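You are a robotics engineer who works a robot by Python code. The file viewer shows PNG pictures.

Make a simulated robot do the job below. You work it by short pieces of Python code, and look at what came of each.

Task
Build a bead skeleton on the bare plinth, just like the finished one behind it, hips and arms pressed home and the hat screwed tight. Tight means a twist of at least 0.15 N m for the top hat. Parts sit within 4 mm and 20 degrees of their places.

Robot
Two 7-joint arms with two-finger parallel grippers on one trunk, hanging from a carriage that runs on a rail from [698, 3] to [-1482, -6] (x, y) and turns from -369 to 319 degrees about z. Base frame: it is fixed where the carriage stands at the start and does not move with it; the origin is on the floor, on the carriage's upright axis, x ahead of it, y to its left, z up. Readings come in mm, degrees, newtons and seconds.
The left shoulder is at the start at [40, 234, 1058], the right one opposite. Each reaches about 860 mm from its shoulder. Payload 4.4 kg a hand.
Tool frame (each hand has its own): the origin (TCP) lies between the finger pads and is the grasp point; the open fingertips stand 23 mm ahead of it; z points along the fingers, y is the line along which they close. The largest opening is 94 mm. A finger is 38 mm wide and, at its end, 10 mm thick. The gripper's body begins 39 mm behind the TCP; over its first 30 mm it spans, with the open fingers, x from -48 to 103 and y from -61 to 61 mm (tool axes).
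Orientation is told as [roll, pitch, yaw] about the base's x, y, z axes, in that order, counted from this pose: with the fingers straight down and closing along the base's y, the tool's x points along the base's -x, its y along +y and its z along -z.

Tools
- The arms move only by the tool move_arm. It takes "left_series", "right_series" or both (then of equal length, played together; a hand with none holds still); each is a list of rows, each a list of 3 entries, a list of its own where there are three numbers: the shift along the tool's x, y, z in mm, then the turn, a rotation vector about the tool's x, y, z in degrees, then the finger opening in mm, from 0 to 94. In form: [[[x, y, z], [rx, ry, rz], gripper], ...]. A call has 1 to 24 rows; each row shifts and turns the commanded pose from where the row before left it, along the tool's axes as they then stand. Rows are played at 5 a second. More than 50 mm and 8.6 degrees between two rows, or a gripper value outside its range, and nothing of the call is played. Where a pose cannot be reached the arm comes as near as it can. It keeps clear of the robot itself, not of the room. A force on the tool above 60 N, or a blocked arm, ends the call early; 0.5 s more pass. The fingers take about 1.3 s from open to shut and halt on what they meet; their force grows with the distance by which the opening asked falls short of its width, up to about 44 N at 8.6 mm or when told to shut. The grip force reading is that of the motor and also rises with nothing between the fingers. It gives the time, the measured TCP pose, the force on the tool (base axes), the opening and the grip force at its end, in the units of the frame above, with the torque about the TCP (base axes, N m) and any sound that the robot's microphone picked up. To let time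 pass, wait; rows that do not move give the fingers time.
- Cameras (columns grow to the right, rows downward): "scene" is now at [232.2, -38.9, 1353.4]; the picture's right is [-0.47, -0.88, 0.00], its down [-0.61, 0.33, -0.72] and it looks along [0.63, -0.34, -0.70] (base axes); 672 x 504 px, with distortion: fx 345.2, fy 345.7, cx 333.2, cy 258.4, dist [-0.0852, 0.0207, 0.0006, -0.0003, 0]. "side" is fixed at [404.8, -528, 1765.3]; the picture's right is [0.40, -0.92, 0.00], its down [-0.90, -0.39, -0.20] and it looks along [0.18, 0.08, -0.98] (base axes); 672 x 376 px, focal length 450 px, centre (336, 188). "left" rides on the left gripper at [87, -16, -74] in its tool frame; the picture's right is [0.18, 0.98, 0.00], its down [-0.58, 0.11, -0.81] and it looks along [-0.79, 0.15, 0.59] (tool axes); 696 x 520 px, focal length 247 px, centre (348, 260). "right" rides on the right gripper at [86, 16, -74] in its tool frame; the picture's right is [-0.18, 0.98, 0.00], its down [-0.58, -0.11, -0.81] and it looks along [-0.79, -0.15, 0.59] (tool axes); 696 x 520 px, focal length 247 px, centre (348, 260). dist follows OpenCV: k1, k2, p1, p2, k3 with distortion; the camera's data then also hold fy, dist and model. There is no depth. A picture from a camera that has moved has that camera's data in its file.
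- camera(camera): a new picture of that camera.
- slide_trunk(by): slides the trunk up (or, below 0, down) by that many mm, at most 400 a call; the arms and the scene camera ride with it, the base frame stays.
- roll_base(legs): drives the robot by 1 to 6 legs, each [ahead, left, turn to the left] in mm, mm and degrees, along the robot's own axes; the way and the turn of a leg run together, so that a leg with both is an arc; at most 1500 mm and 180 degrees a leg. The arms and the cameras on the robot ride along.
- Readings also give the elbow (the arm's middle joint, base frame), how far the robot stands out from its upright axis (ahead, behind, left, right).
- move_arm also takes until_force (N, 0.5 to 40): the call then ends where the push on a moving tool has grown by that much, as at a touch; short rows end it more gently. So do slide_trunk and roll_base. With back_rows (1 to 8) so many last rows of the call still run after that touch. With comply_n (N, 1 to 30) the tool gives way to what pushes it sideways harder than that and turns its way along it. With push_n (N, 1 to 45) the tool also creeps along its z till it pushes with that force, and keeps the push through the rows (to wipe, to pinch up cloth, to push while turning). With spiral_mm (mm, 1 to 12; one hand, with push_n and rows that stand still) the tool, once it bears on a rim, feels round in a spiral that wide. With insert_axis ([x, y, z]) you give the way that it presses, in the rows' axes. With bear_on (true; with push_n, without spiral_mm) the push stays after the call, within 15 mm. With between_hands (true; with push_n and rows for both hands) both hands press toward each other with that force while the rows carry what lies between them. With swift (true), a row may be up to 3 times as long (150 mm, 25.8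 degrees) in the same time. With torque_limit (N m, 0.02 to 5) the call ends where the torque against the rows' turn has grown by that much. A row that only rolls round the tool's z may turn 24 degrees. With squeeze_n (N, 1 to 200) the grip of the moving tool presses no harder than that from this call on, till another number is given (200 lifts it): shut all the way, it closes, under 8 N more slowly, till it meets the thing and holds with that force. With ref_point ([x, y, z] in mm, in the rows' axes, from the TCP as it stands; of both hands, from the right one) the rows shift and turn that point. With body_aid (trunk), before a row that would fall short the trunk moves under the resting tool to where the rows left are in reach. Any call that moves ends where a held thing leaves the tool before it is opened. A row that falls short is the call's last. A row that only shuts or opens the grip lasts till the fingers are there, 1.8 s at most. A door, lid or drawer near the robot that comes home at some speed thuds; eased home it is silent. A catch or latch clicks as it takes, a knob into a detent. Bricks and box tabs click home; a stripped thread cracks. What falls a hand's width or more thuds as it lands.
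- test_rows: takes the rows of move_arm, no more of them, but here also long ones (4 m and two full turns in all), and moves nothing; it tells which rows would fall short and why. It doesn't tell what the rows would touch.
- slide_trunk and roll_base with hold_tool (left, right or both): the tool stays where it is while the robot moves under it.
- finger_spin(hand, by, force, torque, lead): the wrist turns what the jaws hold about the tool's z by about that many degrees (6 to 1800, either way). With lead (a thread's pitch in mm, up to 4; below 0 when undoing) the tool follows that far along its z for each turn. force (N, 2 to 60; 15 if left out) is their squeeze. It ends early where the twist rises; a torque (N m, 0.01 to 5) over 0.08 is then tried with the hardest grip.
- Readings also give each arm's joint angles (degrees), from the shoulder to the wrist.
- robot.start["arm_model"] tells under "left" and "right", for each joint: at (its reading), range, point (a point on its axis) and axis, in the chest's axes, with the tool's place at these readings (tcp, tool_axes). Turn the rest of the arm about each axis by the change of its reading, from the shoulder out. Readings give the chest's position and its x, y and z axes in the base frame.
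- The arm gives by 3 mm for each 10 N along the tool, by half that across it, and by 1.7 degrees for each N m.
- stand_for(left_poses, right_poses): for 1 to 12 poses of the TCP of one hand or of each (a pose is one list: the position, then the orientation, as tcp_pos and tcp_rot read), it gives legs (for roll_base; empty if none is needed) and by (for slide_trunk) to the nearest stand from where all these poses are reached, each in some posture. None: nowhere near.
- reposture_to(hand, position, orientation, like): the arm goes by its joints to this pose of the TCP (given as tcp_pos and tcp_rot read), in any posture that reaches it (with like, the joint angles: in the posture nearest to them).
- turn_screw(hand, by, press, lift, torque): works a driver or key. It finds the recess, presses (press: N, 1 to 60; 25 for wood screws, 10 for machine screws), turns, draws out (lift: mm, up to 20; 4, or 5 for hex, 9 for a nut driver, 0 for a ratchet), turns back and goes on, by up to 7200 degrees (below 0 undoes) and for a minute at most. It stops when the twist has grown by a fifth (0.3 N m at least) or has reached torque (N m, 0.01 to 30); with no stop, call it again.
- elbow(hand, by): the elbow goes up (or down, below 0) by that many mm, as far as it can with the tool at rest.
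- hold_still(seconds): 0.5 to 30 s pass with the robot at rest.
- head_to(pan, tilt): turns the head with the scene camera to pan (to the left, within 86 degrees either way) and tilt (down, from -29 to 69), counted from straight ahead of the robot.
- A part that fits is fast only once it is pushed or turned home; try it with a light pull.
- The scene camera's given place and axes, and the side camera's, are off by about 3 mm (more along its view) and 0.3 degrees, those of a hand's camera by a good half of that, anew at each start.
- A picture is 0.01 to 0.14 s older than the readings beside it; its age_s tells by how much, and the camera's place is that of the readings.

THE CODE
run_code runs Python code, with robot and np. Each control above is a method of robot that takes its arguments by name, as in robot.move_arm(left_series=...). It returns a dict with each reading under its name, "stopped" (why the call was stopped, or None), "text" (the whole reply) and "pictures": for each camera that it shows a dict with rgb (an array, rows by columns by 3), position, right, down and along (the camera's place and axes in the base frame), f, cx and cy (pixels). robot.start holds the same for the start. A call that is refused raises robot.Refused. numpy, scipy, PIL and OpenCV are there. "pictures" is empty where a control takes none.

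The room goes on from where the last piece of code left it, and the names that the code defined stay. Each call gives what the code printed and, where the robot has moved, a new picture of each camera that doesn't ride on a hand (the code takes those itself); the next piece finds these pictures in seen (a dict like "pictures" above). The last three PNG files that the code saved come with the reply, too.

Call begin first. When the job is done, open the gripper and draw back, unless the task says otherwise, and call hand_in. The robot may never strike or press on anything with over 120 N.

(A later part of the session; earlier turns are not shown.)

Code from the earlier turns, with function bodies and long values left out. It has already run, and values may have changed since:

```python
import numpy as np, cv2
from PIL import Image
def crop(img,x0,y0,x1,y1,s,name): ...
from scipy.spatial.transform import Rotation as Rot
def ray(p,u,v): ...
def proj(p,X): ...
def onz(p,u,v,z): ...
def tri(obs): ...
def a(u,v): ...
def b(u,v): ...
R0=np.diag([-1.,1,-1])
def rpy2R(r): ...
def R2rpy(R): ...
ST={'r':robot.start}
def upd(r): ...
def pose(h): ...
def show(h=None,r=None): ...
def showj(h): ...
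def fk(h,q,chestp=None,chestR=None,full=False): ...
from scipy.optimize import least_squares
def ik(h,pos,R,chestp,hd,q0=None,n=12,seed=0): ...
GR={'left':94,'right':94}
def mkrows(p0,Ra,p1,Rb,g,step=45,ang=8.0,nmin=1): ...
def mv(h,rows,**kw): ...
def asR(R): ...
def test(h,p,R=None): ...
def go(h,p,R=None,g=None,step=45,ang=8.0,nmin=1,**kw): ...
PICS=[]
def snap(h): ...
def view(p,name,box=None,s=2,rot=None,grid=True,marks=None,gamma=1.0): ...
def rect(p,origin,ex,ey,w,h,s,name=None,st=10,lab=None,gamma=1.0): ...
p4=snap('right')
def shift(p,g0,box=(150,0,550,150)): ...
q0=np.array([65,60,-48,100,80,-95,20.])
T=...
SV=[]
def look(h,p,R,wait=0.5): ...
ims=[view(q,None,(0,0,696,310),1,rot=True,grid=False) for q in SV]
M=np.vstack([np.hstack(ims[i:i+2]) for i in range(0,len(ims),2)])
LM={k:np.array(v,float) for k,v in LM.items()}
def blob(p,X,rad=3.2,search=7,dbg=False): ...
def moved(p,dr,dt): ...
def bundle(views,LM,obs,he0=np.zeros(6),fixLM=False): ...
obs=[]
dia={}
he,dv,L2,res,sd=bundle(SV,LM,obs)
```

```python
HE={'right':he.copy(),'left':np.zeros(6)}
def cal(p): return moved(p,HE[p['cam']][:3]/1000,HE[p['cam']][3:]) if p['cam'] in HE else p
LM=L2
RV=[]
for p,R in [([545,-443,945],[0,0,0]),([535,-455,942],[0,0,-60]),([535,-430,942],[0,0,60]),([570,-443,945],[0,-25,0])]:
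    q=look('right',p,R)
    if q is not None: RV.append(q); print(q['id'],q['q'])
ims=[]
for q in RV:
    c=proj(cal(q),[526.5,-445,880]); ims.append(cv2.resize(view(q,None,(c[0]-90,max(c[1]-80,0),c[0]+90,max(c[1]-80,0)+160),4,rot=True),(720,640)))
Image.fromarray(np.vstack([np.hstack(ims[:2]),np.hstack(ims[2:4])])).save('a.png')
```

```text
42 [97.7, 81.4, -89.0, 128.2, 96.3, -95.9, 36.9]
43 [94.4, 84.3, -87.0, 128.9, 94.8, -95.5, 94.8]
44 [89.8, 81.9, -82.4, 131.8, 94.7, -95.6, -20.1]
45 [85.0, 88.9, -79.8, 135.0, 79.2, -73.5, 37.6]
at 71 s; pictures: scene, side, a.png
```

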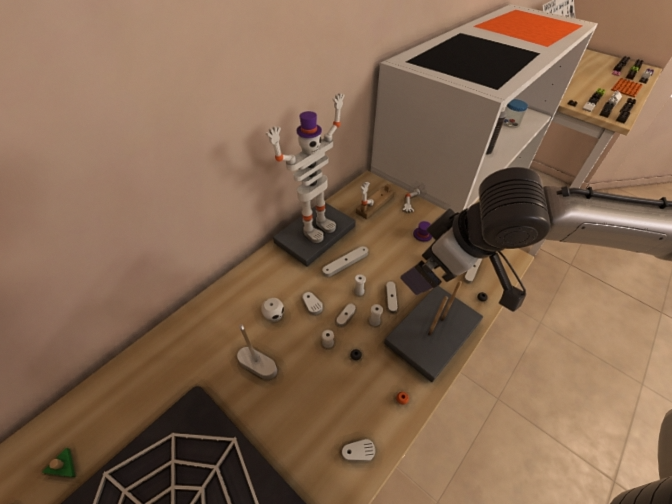

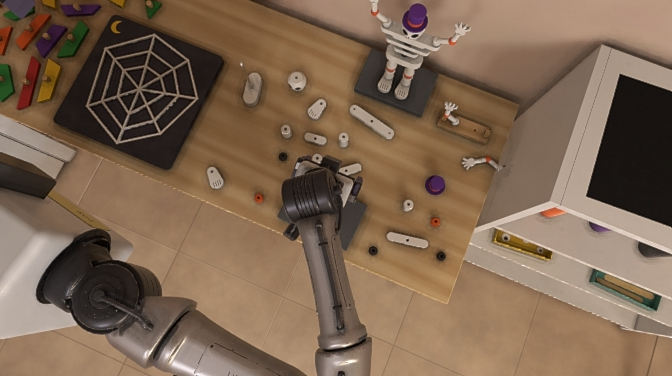

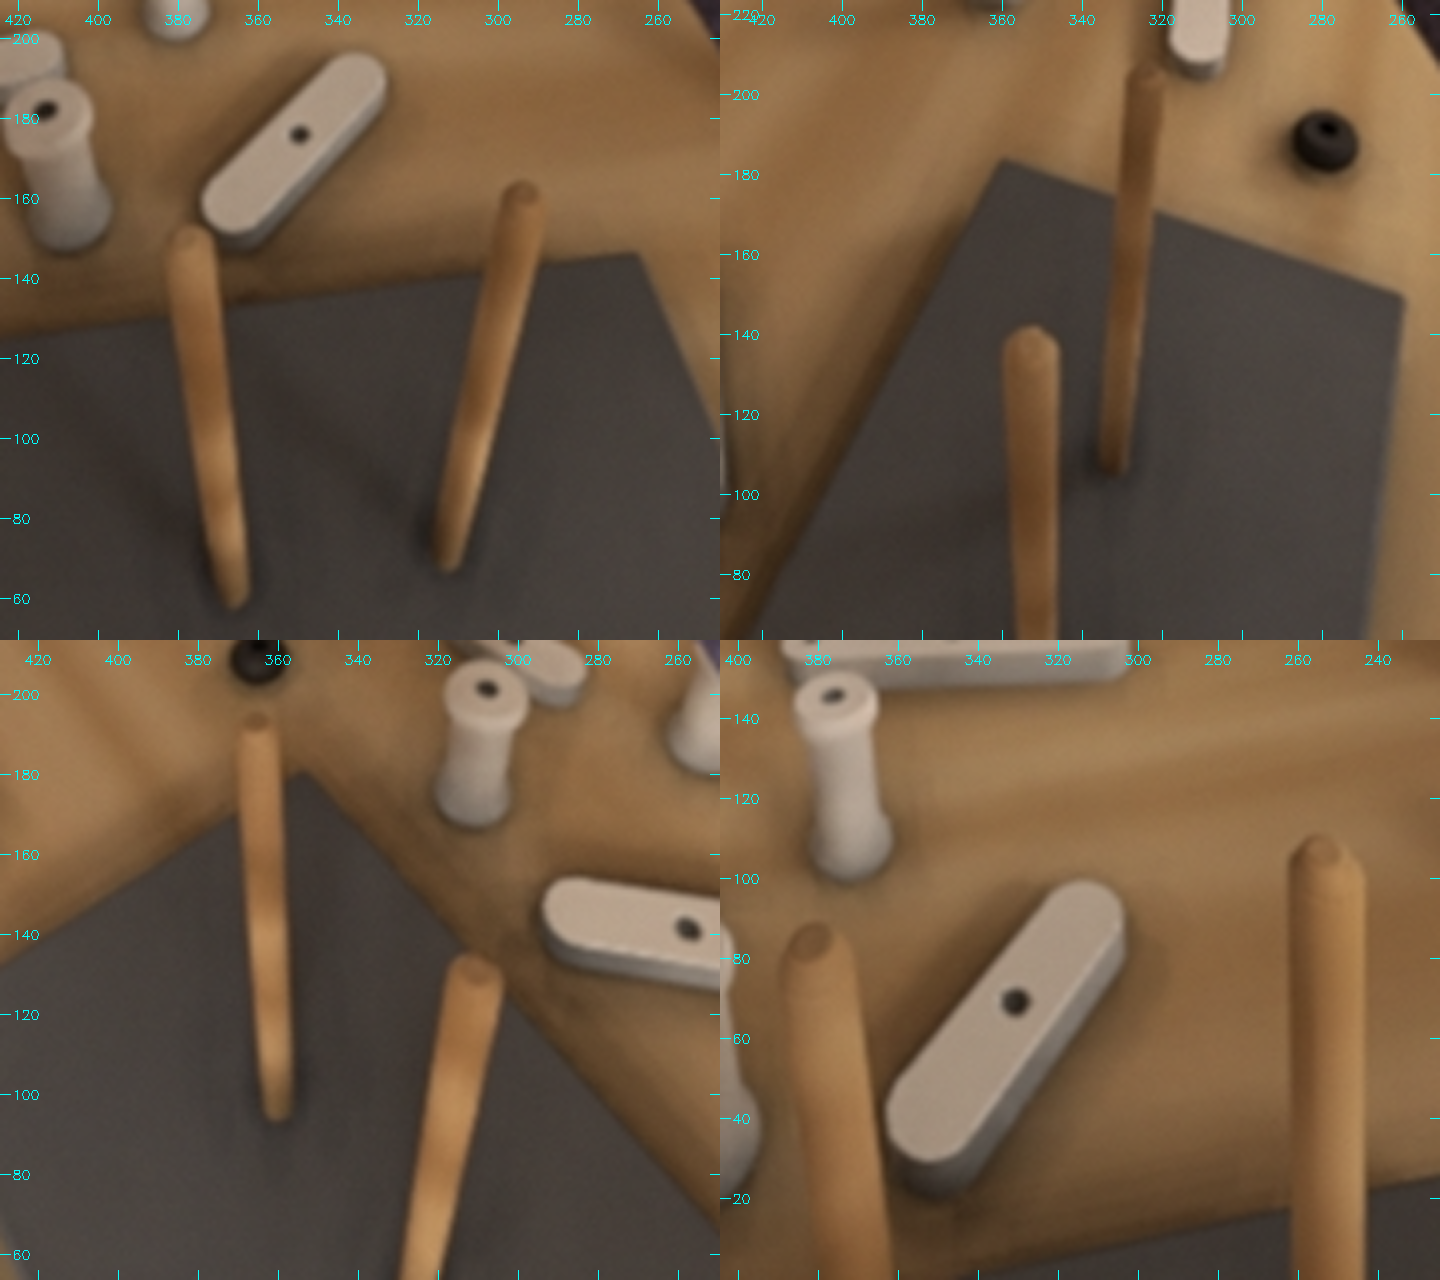

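```python
def refine(p,extra=(),verbose=True,lm=None):
    """camera pose from the known holes (and extra (X,uv) pairs), with the reading as a prior"""
    c=cal(p); ob=[]
    for n,X in (lm or LM).items():
        o=blob(c,X,rad=2.4 if n in('shL','shR') else 3.2,search=5)
        if o is not None: ob.append((n,X,o[0]))
    ob+=[('x',X,uv) for X,uv in extra]
    if not ob:
        if verbose: print('no landmarks')
        return c
    def f(x):
        q=moved(c,x[:3]/1000,x[3:]); return np.r_[np.concatenate([(proj(q,X)-uv)/.12 for n,X,uv in ob]),x[:3]/1.5,x[3:]/.7]
    o=least_squares(f,np.zeros(6),loss='soft_l1',f_scale=2)
    if verbose: print('refine',len(ob),'pts; corr',o.x,'rms %.2f'%(np.sqrt(np.mean(f(o.x)[:2*len(ob)]**2))*.12))
    return moved(c,o.x[:3]/1000,o.x[3:])
RC=[refine(q) for q in RV]
def mos(i,X,Y): # mosaic pixel -> view pixel
    _,u,v=RV[i]['inv'](X-720*(i%2),Y-640*(i//2)); return (RC[i],u,v)
tL=tri([mos(0,189,238),mos(1,1030,340),mos(2,256,721),mos(3,810,941)]); tR=tri([mos(0,522,193),mos(1,1146,72),mos(2,476,968),mos(3,1320,852)])
print(tL,tR)
cs=[(c,refine(p,verbose=False)) for c,p in enumerate(SV)]
ims=[]
for c in RC[:3]+[cs[1][1],cs[4][1],cs[5][1]]:
    ims.append(rect(c,[0,0,782.4],[0,-1,0],[1,0,0],(345,545),(455,600),3.4))
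Image.fromarray(np.vstack([np.hstack(ims[i:i+2]) for i in (0,2,4)])).save('a.png')
```

```text
refine 9 pts; corr [-0.4  0.3 -0.1 -0.5  0.4  0.5] rms 0.05
refine 9 pts; corr [-1.5 -1.3 -0.1  0.5 -0.9  0.1] rms 0.09
refine 7 pts; corr [-0.4 -0.7 -1.6  0.4 -0.1 -0.7] rms 0.07
refine 11 pts; corr [ 0.4  1.7 -0.9  1.   0.8  0.6] rms 0.08
(array([ 525.8, -423.8,  910.7]), [0.3, 0.3, 0.3, 0.3]) (array([ 524. , -465.4,  910.2]), [0.2, 0.1, 0.2, 0.2])
at 71 s; pictures: a.png
```

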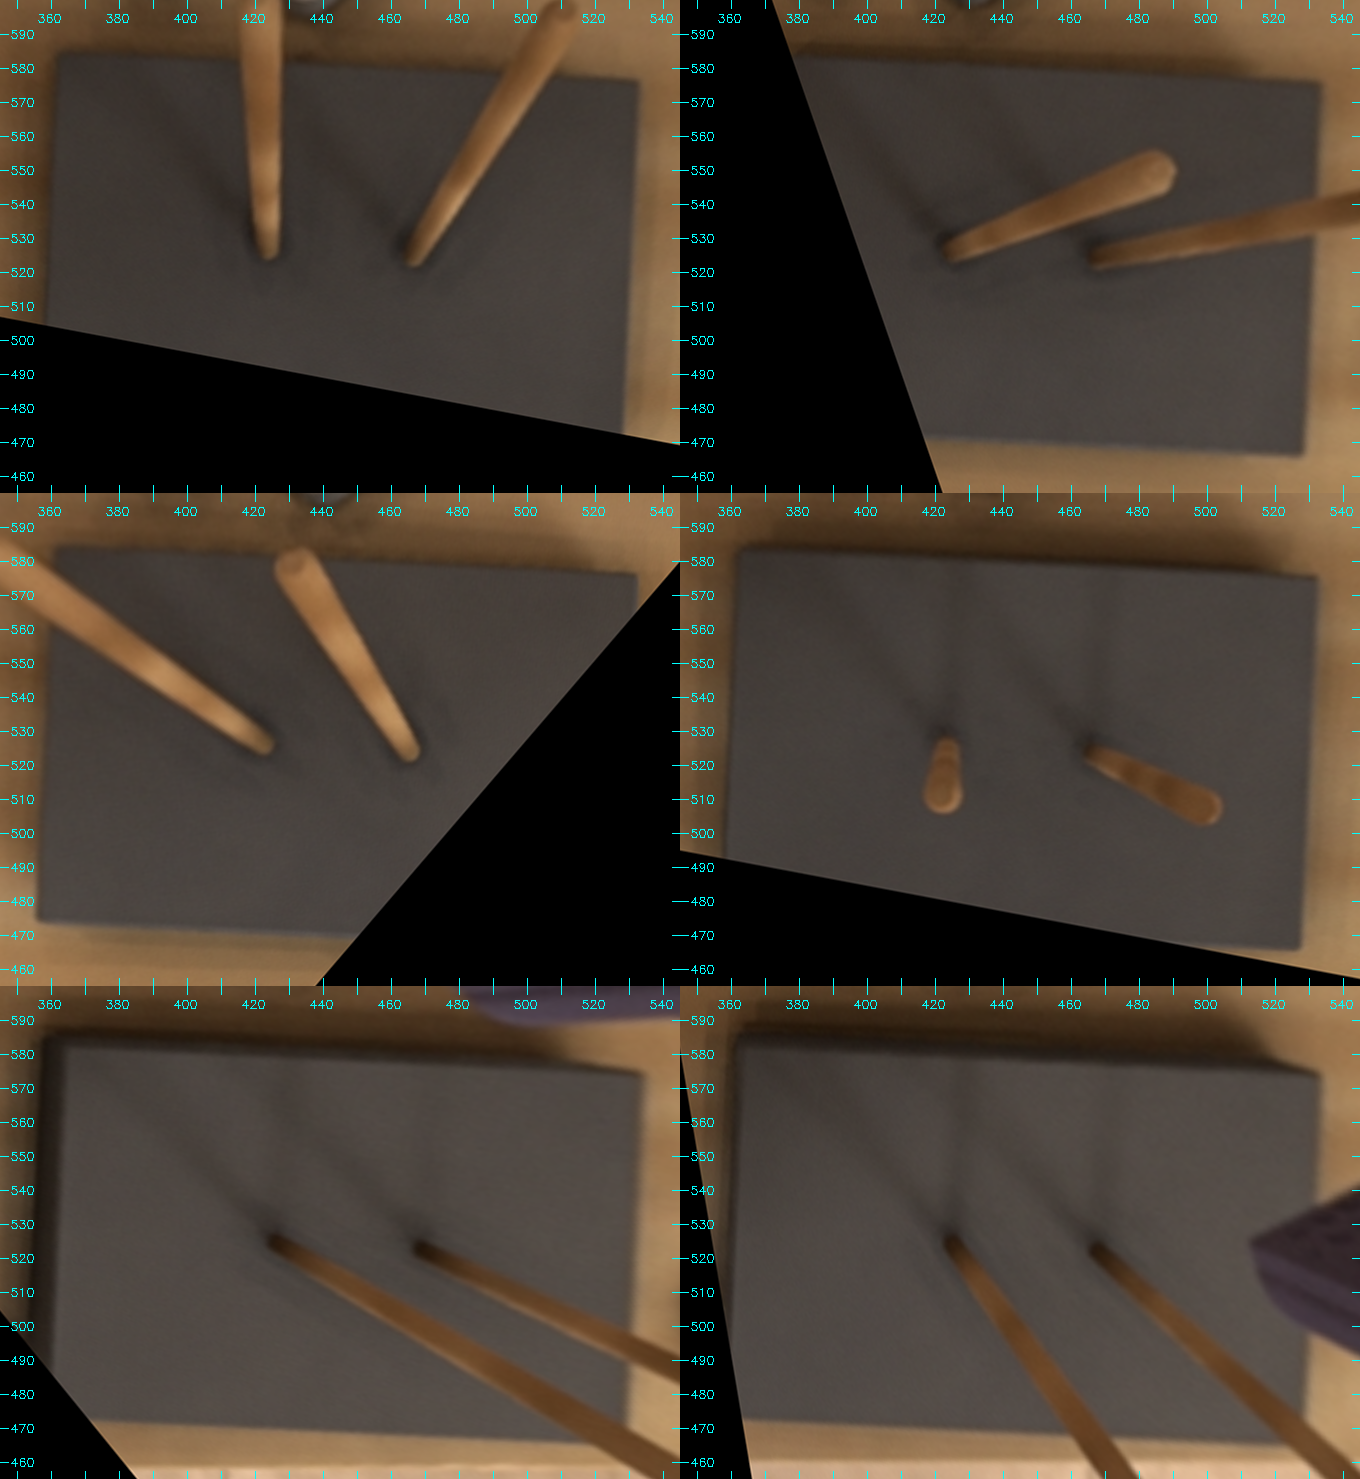

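```python
SC=[c for _,c in cs]+RC
def best(X,cams=None,k=0):
    sc=[]
    for c in (cams or SC):
        uv=proj(c,X); d=np.array(X)-c['position']
        if d@c['along']<30: continue
        ok=25<uv[0]<670 and 25<uv[1]<(150 if (uv[0]<275 or uv[0]>435) else 265)
        if ok: sc.append((np.linalg.norm(d[:2])/abs(d[2])+np.linalg.norm(d)/600,c['id'],c))
    sc.sort(key=lambda t:t[0]); return sc[min(k,len(sc)-1)][2] if sc else None
def top(c,X,r=40,s=5): return rect(c,X,[0,-1,0],[1,0,0],(-r,r),(-r,r),s)
items=[('foot1',LM['foot1'],55),('foot2',LM['foot2'],55),('rib_s',LM['rib_s'],55),('rib_m',LM['rib_m'],55),('rib_l',LM['rib_l'],55),('shoulder',LM['shoulder'],68.75),('hips',np.array([727,-178,785.]),55),('skull',LM['skull'],27.5),('thigh1',LM['thigh1'],27.5)]
ims=[]
for n,X,r in items:
    c=best(X); im=top(c,X,r,220/r)[:440,:440].copy(); cv2.putText(im,n,(40,60),0,.7,(0,255,0),2); cv2.circle(im,(220,220),2,(0,255,0),-1); ims.append(im)
Image.fromarray(np.vstack([np.hstack(ims[i:i+3]) for i in (0,3,6)])).save('a.png')
```

```text
at 71 s; pictures: a.png
```

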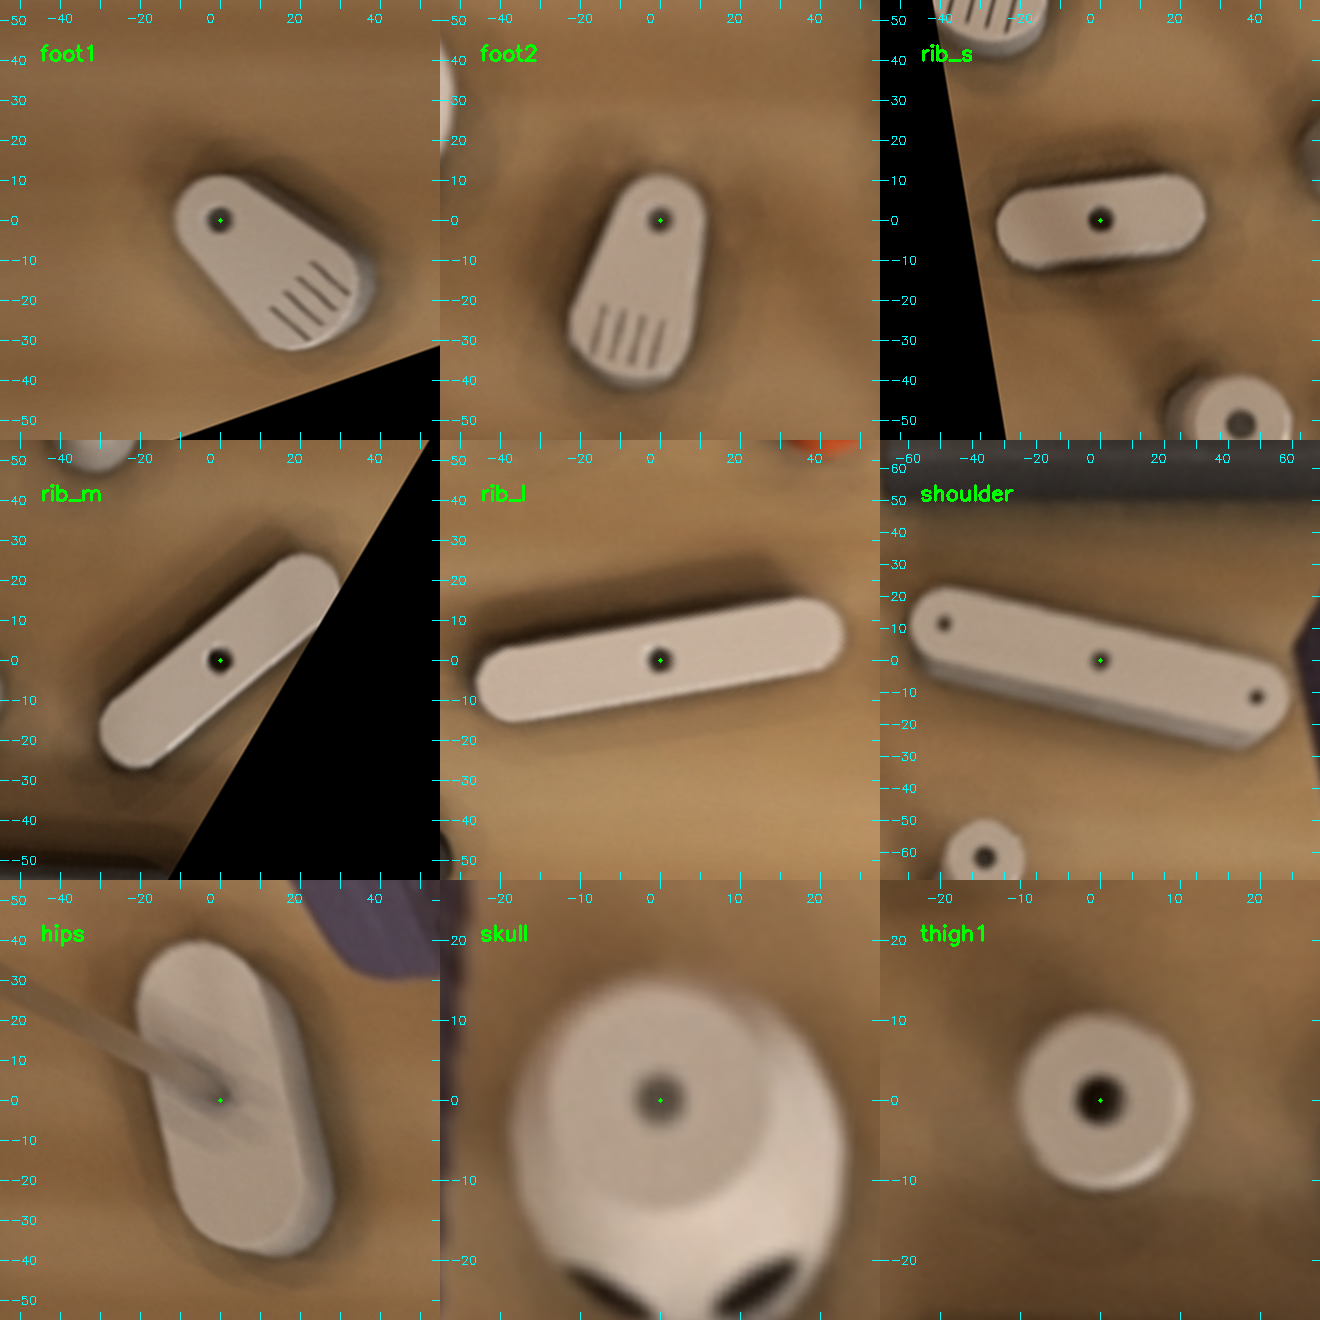

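```python
def Cm(p):
    C=np.stack([p['right'],p['down'],p['along']],1); U,_,V=np.linalg.svd(C); return U@V
def mount(h):
    ps=[p for p in PICS if p['cam']==h]
    t=np.array([p['tcp'][1].T@(p['position']-p['tcp'][0]) for p in ps]); Rr=Rot.from_matrix([p['tcp'][1].T@Cm(p) for p in ps]).mean().as_matrix()
    print(h,t.mean(0).round(2).tolist(),t.std(0)); return t.mean(0),Rr
MN={'right':mount('right')}
def camtool(h):
    t,Rr=MN[h]; e=HE[h]; return t+Rr@e[3:], Rr@Rot.from_rotvec(e[:3]/1000).as_matrix()
def toolof(c):
    t,Rr=camtool(c['cam']); R=Cm(c)@Rr.T; return c['position']-R@t,R
def toolcam(p):
    """the picture with its camera given in the tool frame"""
    t,Rr=camtool(p['cam']); q=dict(p); q['position']=t; q['right'],q['down'],q['along']=Rr.T; return q
print(camtool('right'))
for c in SC: print(toolof(c)[0]-c['tcp'][0],end=' ')
go('right',[600,-443,960],[0,0,0]); go('right',[590,-225,960],[0,0,30],g=40)
go('right',[590,-225,800],[0,0,30]); upd(robot.hold_still(seconds=.5)); show('right')
r=go('right',[590,-225,780],[0,0,30],step=1.5,until_force=2.5); print(r['text'])
pt=snap('right'); ct=refine(pt); print(toolof(ct)[0])
mv('right',[[[0,0,-30],[0,0,0],40]]); show('right')
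view(pt,'a.png',(0,0,696,320),2)
```

```text
right [86.86, 15.98, -74.67] [0.9 1.  0.7]
(array([ 86.4,  16.6, -77.1]), array([[-0.2, -0.6, -0.8],
       [ 1. , -0.1, -0.2],
       [ 0. , -0.8,  0.6]]))
[-0.8 -1.   0.7] [0.2 0.8 1. ] [ 0.5  0.6 -0.3] [ 0.6  0.8 -0.7] [ 0.1  0.7 -1.4] [ 1.4 -0.5 -0.2] [-0.2 -0.8 -0.2] [-0.3 -0.7  0.1] [-0.4 -0.7  0.4] [ 0.  -1.3 -0.1] [-0.3 -0.8  0.2] [0.5 0.1 0.4] [-0.7  0.5  0. ] [ 0.4 -0.9 -0.4] [-1.3 -0.6  0.7] [ 1.2 -1.7  0.4] OFF by [0.7 0.8 5.6] 0.33174133243608067 time: 74.0
OFF by [ 1.7 -2.3 -2.5] 0.10000000000000055 time: 75.4
right t 75.9 pos [591.6, -227.4, 797.1] rot [0.0, 0.0, 29.9] F [0.1, -0.7, -0.5] T [0.0, 0.01, 0.02] gap 40.4 gf 0.1 stop None
STOPPED: stopped in row 12 (right hand): the force on the tool changed by as much as was asked; the commanded pose now lies on the row's line, as far along as the tool got
time: 78.7
left_tcp_pos: [625.8, 198.8, 1080.8]
left_tcp_rot: [0.0, 0.0, -10.2]
left_wrist_force: [-0.3, 0.1, 0.3]
left_torque: [0.0, 0.03, -0.01]
left_finger_gap: 93.7
left_grasp_force: 0.1
left_joint angles: [109.0, 61.6, -73.6, 131.2, 119.8, -107.8, 75.7]
left_elbow: [575.1, 499.5, 1127.3]
right_tcp_pos: [588.5, -224.6, 782.2]
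right_tcp_rot: [0.0, 0.0, 29.9]
right_wrist_force: [0.2, 0.1, 0.7]
right_torque: [-0.02, 0.01, 0.01]
right_finger_gap: 40.3
right_grasp_force: 0.0
right_joint angles: [73.6, 46.2, -91.9, 129.8, 72.4, -86.8, 44.3]
right_elbow: [470.4, -532.1, 973.5]
right joints allow a turn about the tool's z of: [130.0, -220.0]
trunk travel left (down, up): [-270.0, 500.0]
robot x, y, heading: [249.9, -0.5, -10.1]
stands out: [424.0, 94.0, 620.0, 550.0]
chest position: [250.7, 1.0, 1052.4]
chest axes: [[0.9841, -0.1778, 0.0], [0.1778, 0.9841, 0.0], [0.0, 0.0, 1.0]]
head pan, tilt: [-37.9, 50.0]
stopped in row 12 (right hand): the force on the tool changed by as much as was asked; the commanded pose now lies on the row's line, as far along as the tool got
refine 4 pts; corr [-0.2  0.4 -0.9  0.6 -0.5  1.3] rms 0.02
[ 588.9 -224.7  782.3]
right t 79.4 pos [590.8, -228.0, 813.6] rot [0.0, 0.0, 29.9] F [0.4, -0.6, 0.2] T [0.01, 0.0, 0.0] gap 40.4 gf 0.0 stop None
at 79 s; pictures: scene, side, a.png
```

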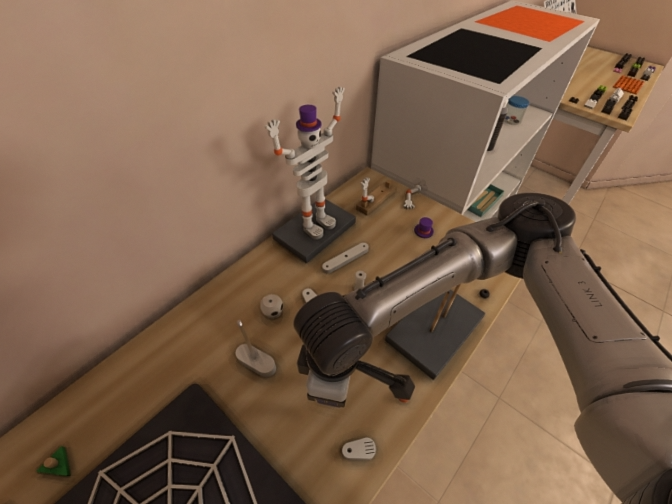

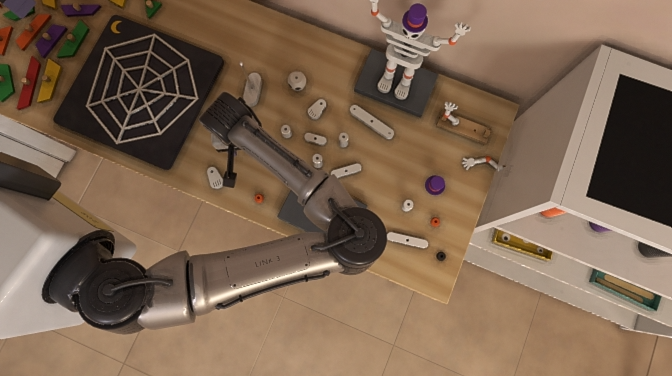

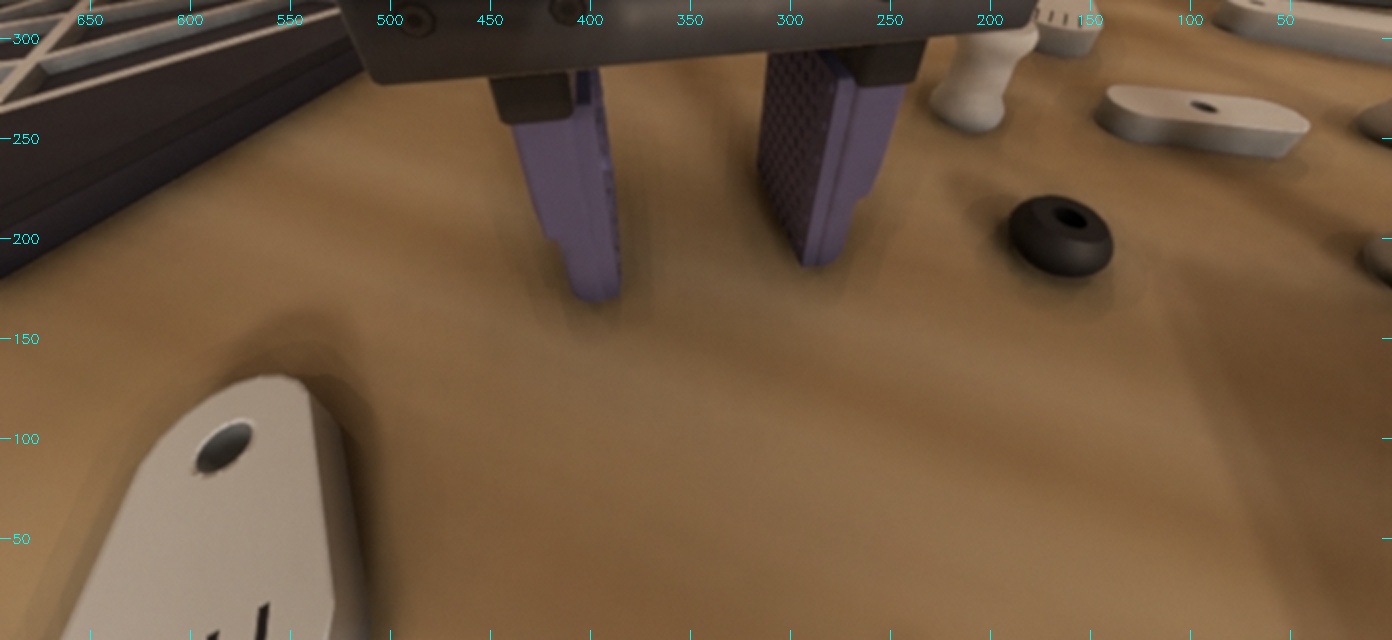

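```python
upd(robot.hold_still(seconds=1)); show('right')
allv=SV+RV+[pt,p4,ims0] if False else SV+RV+[pt]
obs=[]
for i,p in enumerate(allv):
    c=refine(p,verbose=False)
    for n,X in LM.items():
        o=blob(c,X,rad=2.4 if n in('shL','shR') else 3.2,search=3)
        if o is not None: obs.append((i,n,o[0]))
def bundle2(views,LM,obs,he0,zfix=None,fix=False):
    names=sorted({o[1] for o in obs}); nv=len(views)
    def unpack(x): return x[:6],x[6:6+6*nv].reshape(nv,6),x[6+6*nv:].reshape(-1,3)
    def f(x):
        he,dv,dl=unpack(x); cams=[moved(moved(v,d[:3]/1000,d[3:]),he[:3]/1000,he[3:]) for v,d in zip(views,dv)]
        r=[(proj(cams[i],LM[n]+dl[names.index(n)])-uv)/0.12 for i,n,uv in obs]
        z=[(LM[n][2]+dl[names.index(n)][2]-v)/.2 for n,v in (zfix or {}).items() if n in names]
        return np.r_[np.concatenate(r),(dv[:,:3]/1.2).ravel(),(dv[:,3:]/.7).ravel(),he[:3]/4,he[3:]/2.5,dl.ravel()/(0.1 if fix else 30),z]
    o=least_squares(f,np.r_[he0,np.zeros(6*nv+3*len(names))],loss='soft_l1',f_scale=2)
    he,dv,dl=unpack(o.x); res=f(o.x)[:2*len(obs)].reshape(-1,2)*.12
    return he,dv,{n:LM[n]+dl[i] for i,n in enumerate(names)},res,np.sqrt(np.diag(np.linalg.inv(o.jac.T@o.jac)))[:6]
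he,dv,L2,res,sd=bundle2(allv,LM,obs,HE['right'],{'rib_s':770,'rib_m':770,'rib_l':770,'foot1':772,'foot2':772,'shoulder':772})
print(he,sd,np.sqrt((res**2).mean()),dv.std(0))
for n in L2: print(n,L2[n],L2[n]-LM[n])
HE['right']=he; LM=L2; print(camtool('right')[0])
RC=[refine(q,verbose=False) for q in RV]; SC=[refine(q,verbose=False) for q in SV]+RC
tL=tri([mos(0,189,238),mos(1,1030,340),mos(2,256,721),mos(3,810,941)]); tR=tri([mos(0,522,193),mos(1,1146,72),mos(2,476,968),mos(3,1320,852)])
print(tL,tR, toolof(refine(pt))[0])
i1=rect(toolcam(pt),[0,-20.2,0],[1,0,0],[0,0,-1],(-35,35),(-35,35),8)
i2=rect(toolcam(pt),[19,0,0],[0,-1,0],[0,0,-1],(-50,50),(-35,35),8)
Image.fromarray(np.hstack([i1,i2])).save('a.png')
```

```text
right t 80.4 pos [590.9, -227.6, 813.1] rot [0.0, 0.0, 29.9] F [-0.5, -0.2, -0.3] T [-0.01, -0.01, 0.0] gap 40.4 gf 0.0 stop None
[-2.  -0.2  0.2  0.8  0.3  0.8] [0.6 1.1 1.  0.3 0.4 0.5] 0.056492799648909804 [0.6 0.9 0.6 0.7 0.5 0.7]
foot1 [ 511.2 -175.7  772. ] [-0.3 -0.  -2.6]
foot2 [ 759.1 -340.1  772. ] [-0.3  0.2 -2.4]
rib_l [ 540.6 -642.1  770. ] [ 0.3  0.2 -2.7]
rib_m [ 632.9 -456.3  770. ] [-0.   0.1 -2.4]
rib_s [ 675.7 -361.3  770.1] [-0.2  0.1 -2.4]
shL [ 776.5 -417.1  771.9] [-0.2  0.2 -2.5]
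shR [ 753.7 -514.7  771.9] [-0.1  0.3 -2.5]
shin1 [ 663.1 -294.3  794.3] [-0.2 -0.  -2.4]
shin2 [ 611.1 -613.4  793.9] [ 0.2  0.4 -2.4]
shoulder [ 765.1 -465.9  771.9] [-0.2  0.3 -2.5]
skull [ 784.4 -267.9  800.4] [-0.3  0.1 -2.6]
thigh1 [ 625.5 -389.4  808.2] [-0.1  0.  -2.4]
thigh2 [ 693.5 -424.1  808.1] [-0.1  0.1 -2.5]
[ 85.9  16.6 -74.4]
refine 4 pts; corr [ 0.1  0.7 -0.7  0.3 -0.6  0.5] rms 0.01
(array([ 525.9, -423.8,  908.2]), [0.3, 0.3, 0.3, 0.3]) (array([ 524.1, -465.3,  907.7]), [0.2, 0.1, 0.2, 0.2]) [ 588.3 -225.1  782.7]
at 80 s; pictures: scene, side, a.png
```

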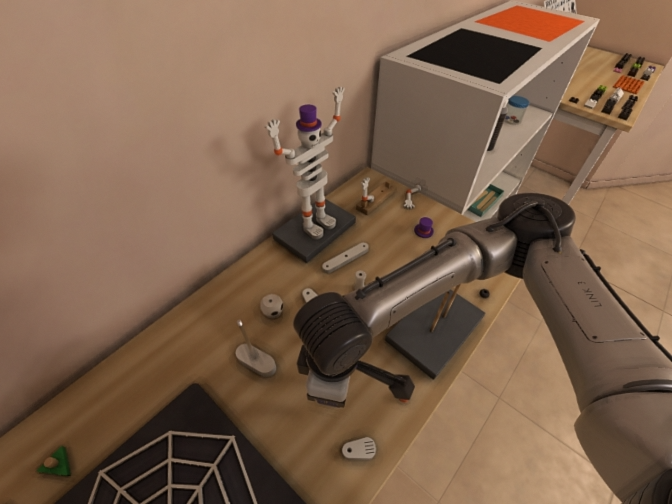

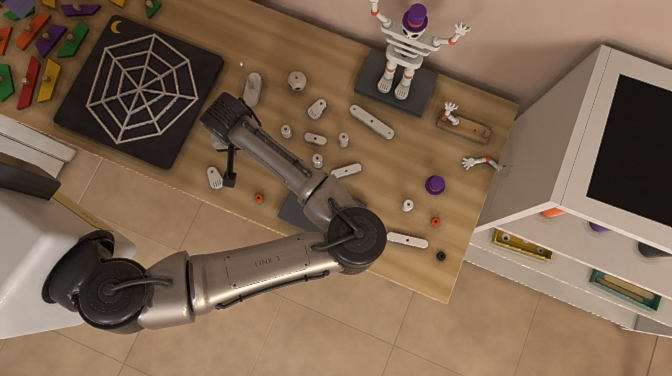

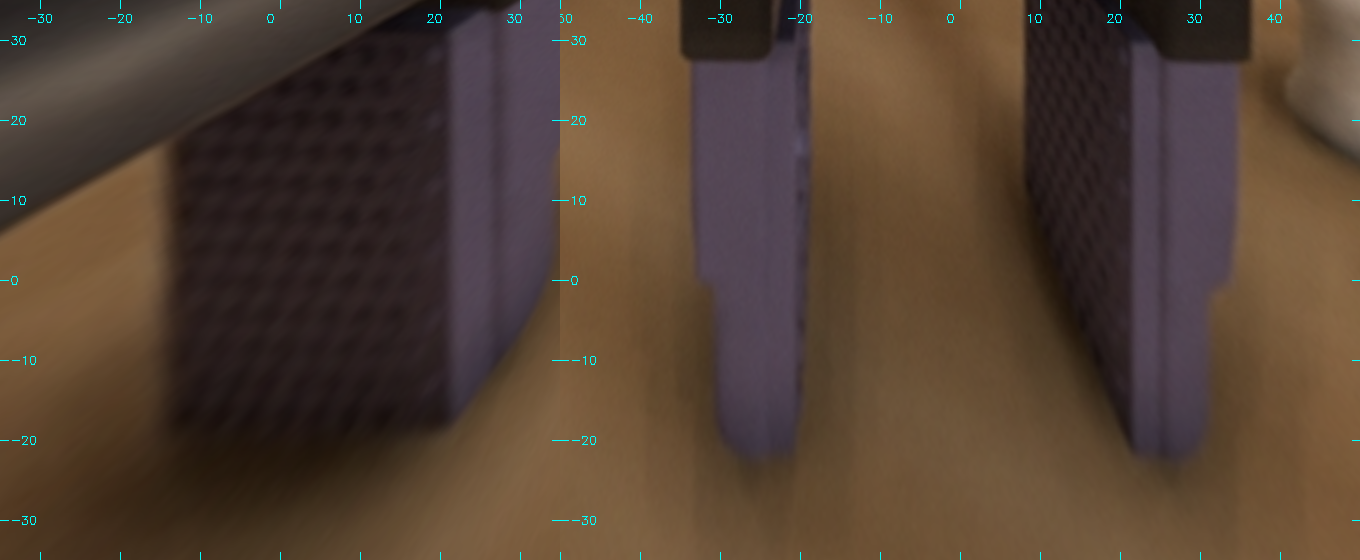

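```python
ROD={'L':np.array([525.9,-423.6,908.]),'R':np.array([524.1,-465.5,908.])}
CMD={}
def still(s=0.5): return upd(robot.hold_still(seconds=s))
def sync(h): CMD[h]=pose(h)
def rowsapply(h,rows):
    p,R=CMD[h]; p=p.copy()
    for d,w,g in rows: p=p+R@np.array(d); R=R@Rot.from_rotvec(np.radians(w)).as_matrix()
    CMD[h]=(p,R)
def mv(h,rows,quiet=False,**kw):
    r=None
    for i in range(0,len(rows),24):
        r=upd(robot.move_arm(**{h+'_series':rows[i:i+24]},**kw))
        head=r['text'].split('time:')[0].strip(); tail=[l for l in r['text'].split('\n') if ':' not in l or 'sound' in l or 'heard' in l or 'short' in l]
        if (head or tail) and not quiet and not r['stopped']: print('NOTE:',head,tail)
        if r['stopped'] or 'push_n' in kw or 'comply_n' in kw:
            if r['stopped'] and not quiet: print('STOPPED:',r['stopped'], [l for l in tail if l!=r['stopped']])
            sync(h)
            if r['stopped']: break
        else: rowsapply(h,rows[i:i+24])
    return r
def test(h,p,R=None):
    p0,Ra=CMD[h]; Rb=Ra if R is None else asR(R)
    rows=mkrows(p0,Ra,p,Rb,GR[h])
    if len(rows)>24: rows=mkrows(p0,Ra,p,Rb,GR[h],step=100,ang=15)
    return robot.test_rows(**{h+'_series':rows})['text']
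def go(h,p,R=None,g=None,step=40,ang=7.0,nmin=1,check=True,**kw):
    p=np.array(p,float); p0,Ra=CMD[h]; Rb=Ra if R is None else asR(R)
    if check and (np.linalg.norm(p-p0)>15 or Rot.from_matrix(Ra.T@Rb).magnitude()>.1):
        t=test(h,p,Rb)
        if 'every row is in reach' not in t: raise RuntimeError(t)
    if g is not None: GR[h]=g
    r=mv(h,mkrows(p0,Ra,p,Rb,GR[h],step,ang,nmin),**kw)
    p1,R1=pose(h); e=np.linalg.norm(p1-p); ea=np.degrees(Rot.from_matrix(R1.T@Rb).magnitude())
    if (e>6 or ea>1.5) and not r['stopped']: print('OFF by',p1-p,ea)
    return r
def by(h,d,**kw): return go(h,CMD[h][0]+np.array(d,float),**kw)
def look(h,p,R,wait=0.5):
    try: go(h,p,R)
    except RuntimeError as e: print('skip',p,R,e); return None
    still(wait); return snap(h)
def seeh(h='right',wait=0.5,v=False):
    if wait: still(wait)
    p=snap(h); c=refine(p,verbose=v); return p,c,toolof(c)
sync('right');sync('left')
go('right',[600,-280,950],[0,0,0]); go('right',[560,-400,965],[0,0,0])
for d,st in [([0,0,0],40),([0,0,-10],5),([0,0,-5],2),([0,0,-5],2),([1,0,0],2),([1,0,0],2),([-1,0,0],2),([-1,0,0],2),([0,1,0],2),([0,-1,0],2),([0,0,-5],2),([0,0,25],40),([0,0,-25],40)]:
    by('right',d,step=st); p,c,(tp,tR)=seeh()
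    print(d,'vis-cmd',tp-CMD['right'][0],'read-cmd',pose('right')[0]-CMD['right'][0],R2rpy(tR),ST['r']['chest position'][2])
```

```text
[0, 0, 0] vis-cmd [-1.5  2.9 -1.6] read-cmd [-0.8  2.6 -1.2] [-0.2  0.   0.3] 1055.5
[0, 0, -10] vis-cmd [-1.2  3.1 -0.9] read-cmd [-1.3  3.4 -0.9] [-0.2  0.   0.3] 1055.5
[0, 0, -5] vis-cmd [-1.4  2.3 -1.5] read-cmd [-1.7  2.6 -2.7] [-0.2  0.   0.3] 1055.5
[0, 0, -5] vis-cmd [-2.   1.8 -1.3] read-cmd [-0.8  1.6 -1.5] [-0.2  0.   0.3] 1055.5
[1, 0, 0] vis-cmd [-1.5  1.7 -1.3] read-cmd [-1.  2. -1.] [-0.2  0.   0.3] 1055.5
[1, 0, 0] vis-cmd [-2.6  1.7 -1.3] read-cmd [-2.  2. -1.] [-0.2  0.   0.3] 1055.5
[-1, 0, 0] vis-cmd [-1.6  1.7 -1.2] read-cmd [-1.   2.  -0.9] [-0.2  0.   0.3] 1055.5
[-1, 0, 0] vis-cmd [-2.   1.8 -1.2] read-cmd [-1.7  2.3 -1.9] [-0.2  0.   0.3] 1055.5
[0, 1, 0] vis-cmd [-1.8  2.5 -1.4] read-cmd [-2.7  2.4 -0.1] [-0.2  0.   0.3] 1055.5
[0, -1, 0] vis-cmd [-1.9  1.8 -1.3] read-cmd [-2.1  0.6 -1.1] [-0.2  0.   0.3] 1055.5
[0, 0, -5] vis-cmd [-2.3  2.5 -1.4] read-cmd [-2.   1.5 -0.9] [-0.2  0.   0.3] 1055.5
[0, 0, 25] vis-cmd [-0.7  1.4 -0.9] read-cmd [-0.3  2.  -1.4] [-0.2  0.   0.3] 1055.5
[0, 0, -25] vis-cmd [-1.6  0.7  0.7] read-cmd [-1.2  1.1  1.1] [-0.2  0.   0.3] 1055.5
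at 97 s; pictures: scene, side
```

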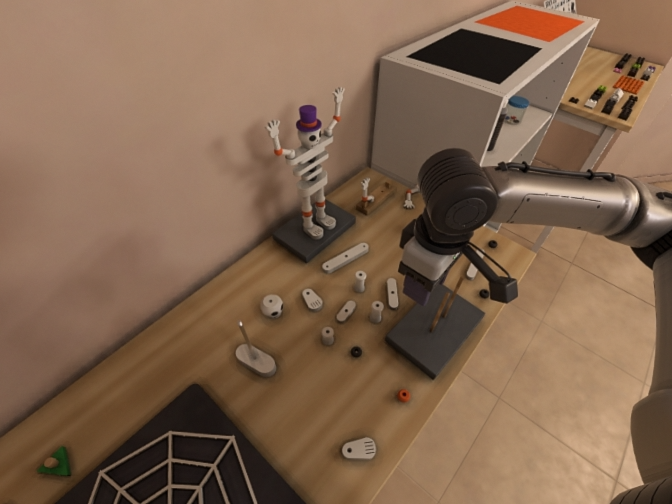

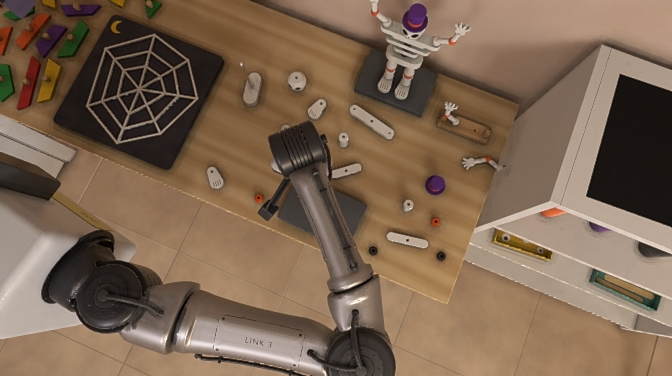

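```python
from scipy.ndimage import map_coordinates, gaussian_filter1d
PL=np.array([524.8,-444.6,778.,-2.6,55,85])  # cx,cy,ztop,yaw,half x,half y
def pledges(PL):
    c,s=np.cos(np.radians(PL[3])),np.sin(np.radians(PL[3])); ex=np.array([c,s,0]);ey=np.array([-s,c,0]);o=np.array(PL[:3])
    return [(o+ex*PL[4],ey,PL[5],ex),(o-ex*PL[4],ey,PL[5],-ex),(o+ey*PL[5],ex,PL[4],ey),(o-ey*PL[5],ex,PL[4],-ey)]
def samp(img,pts): return np.stack([map_coordinates(img[...,k].astype(float),[pts[...,1],pts[...,0]],order=1,mode='nearest') for k in range(3)],-1)
def findedges(c,PL,w=4):
    out=[];H,W=c['rgb'].shape[:2];T=np.arange(-w-2,w+2.01,.25)
    for e,(m,t,hl,n) in enumerate(pledges(PL)):
        if (c['position']-m)@n>-3: continue
        for sx in np.arange(-hl+6,hl-5,4):
            X=m+t*sx
            if (X-c['position'])@c['along']<40: continue
            uv=proj(c,X)
            if not(10<uv[0]<W-10 and 10<uv[1]<H-10): continue
            d=proj(c,X+t)-uv; d/=np.linalg.norm(d); nn=np.array([-d[1],d[0]])
            if nn@(proj(c,X+n)-uv)<0: nn=-nn
            S=np.mean([samp(c['rgb'],uv+d*k+T[:,None]*nn) for k in(-1,0,1)],0)
            ins=S[:6].mean(0); ou=S[-6:].mean(0)
            if not(abs(ins[0]-ins[2])<24 and ins[1]>=ins[2]-2 and 35<ins[0]<120 and ou[0]-ou[2]>42 and ou[0]-ins[0]>28 and ou[0]/ou[2]>1.45): continue
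            g=gaussian_filter1d(S[:,0],2.5,order=1); i=g[6:-6].argmax()+6
            if i in(6,len(g)-7): continue
            off=T[i]+.25*.5*(g[i-1]-g[i+1])/(g[i-1]-2*g[i]+g[i+1])
            out.append((e,uv+off*nn))
    return out
def edgeres(c,PL,E):
    ed=pledges(PL); r=[]
    ab=[]
    for m,t,hl,n in ed:
        N=np.cross(m-c['position'],t); N=np.array([N@c['right'],N@c['down'],N@c['along']]); ab.append(N/np.hypot(N[0],N[1]))
    return np.array([ab[e]@np.array([uv[0]-c['cx'],uv[1]-c['cy'],c['f']]) for e,uv in E])
for it in range(2):
    EE=[findedges(c,PL,w=5 if it==0 else 3) for c in SC]
    o=least_squares(lambda x:np.concatenate([edgeres(c,x,E) for c,E in zip(SC,EE) if E]),PL,loss='soft_l1',f_scale=.3); PL=o.x
    print(PL.round(2).tolist(),[len(E) for E in EE],np.median(np.abs(o.fun)),np.std(o.fun))
def refine(p,extra=(),verbose=True,lm=None,plinth=True,holes=True):
    c=cal(p); ob=[]
    if holes:
        for n,X in (lm or LM).items():
            o=blob(c,X,rad=2.4 if n in('shL','shR') else 3.2,search=4)
            if o is not None: ob.append((n,X,o[0]))
    ob+=[('x',X,uv) for X,uv in extra]
    E=findedges(c,PL) if plinth else []
    if not ob and not E:
        if verbose: print('no landmarks')
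        c['nref']=0; return c
    def f(x):
        q=moved(c,x[:3]/1000,x[3:]); return np.concatenate([(proj(q,X)-uv)/.12 for n,X,uv in ob]+[edgeres(q,PL,E)/.4 if E else np.zeros(0),x[:3]/1.0,x[3:]/.7])
    o=least_squares(f,np.zeros(6),loss='soft_l1',f_scale=1.5)
    if verbose: print('refine',len(ob),'holes',np.bincount([e for e,_ in E],minlength=4) if E else 0,'corr',o.x,'rms %.2f'%np.sqrt(np.mean(f(o.x)[:-6]**2)))
    q=moved(c,o.x[:3]/1000,o.x[3:]); q['nref']=len(ob)+len(E)/10; return q
for p in PICS[-4:]+RV[:3]:
    print(toolof(refine(p,verbose=False,plinth=False))[0],toolof(refine(p,holes=False))[0])
```

```text
[525.19, -444.27, 782.19, -2.66, 55.06, 85.26] [12, 37, 6, 0, 52, 45, 37, 7, 0, 23, 17, 0, 33, 51, 53, 4] 0.1543333021605225 0.3685996782806899
[525.23, -444.27, 782.22, -2.67, 55.09, 85.25] [13, 37, 6, 0, 54, 46, 37, 7, 0, 24, 17, 0, 36, 52, 53, 9] 0.15831617290865688 0.3547967735865417
refine 0 holes [19  0  1 18] corr [ 0.3  0.5 -0.6  0.4 -0.5 -0.7] rms 1.51
[ 558.  -398.2  943.7] [ 557.1 -398.1  943.4]
refine 0 holes [19  0  1 19] corr [ 0.   0.3 -2.1 -0.4  0.2 -0.6] rms 1.73
[ 557.7 -397.5  938.6] [ 556.7 -397.1  938.6]
refine 0 holes [18  0  1 18] corr [-0.1  1.2 -3.7  0.4  0.3 -0.5] rms 1.64
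[ 559.3 -398.5  964.1] [ 558.2 -398.2  963.3]
refine 0 holes [17  0  0 18] corr [ 0.5 -0.1 -0.5 -0.7 -0.9 -0.8] rms 1.54
[ 558.4 -399.3  940.8] [ 557.6 -399.3  940.4]
refine 0 holes [20  0  1 23] corr [-0.   0.2 -1.8 -0.6 -0.2 -0. ] rms 1.18
[ 546.2 -442.3  945.3] [ 545.6 -442.1  945.1]
refine 0 holes [ 5 25  0 22] corr [ 0.4  0.1  0.2  0.3 -0.6 -0.5] rms 0.55
[ 534.5 -455.3  939.4] [ 534.5 -455.   939.9]
refine 0 holes [20 20 21  0] corr [ 0.4  0.4 -0.5 -0.2 -0.8  0.6] rms 0.86
[ 534.  -429.3  942.3] [ 534.6 -428.7  940.8]
at 97 s; pictures: none, as the robot has not moved
```

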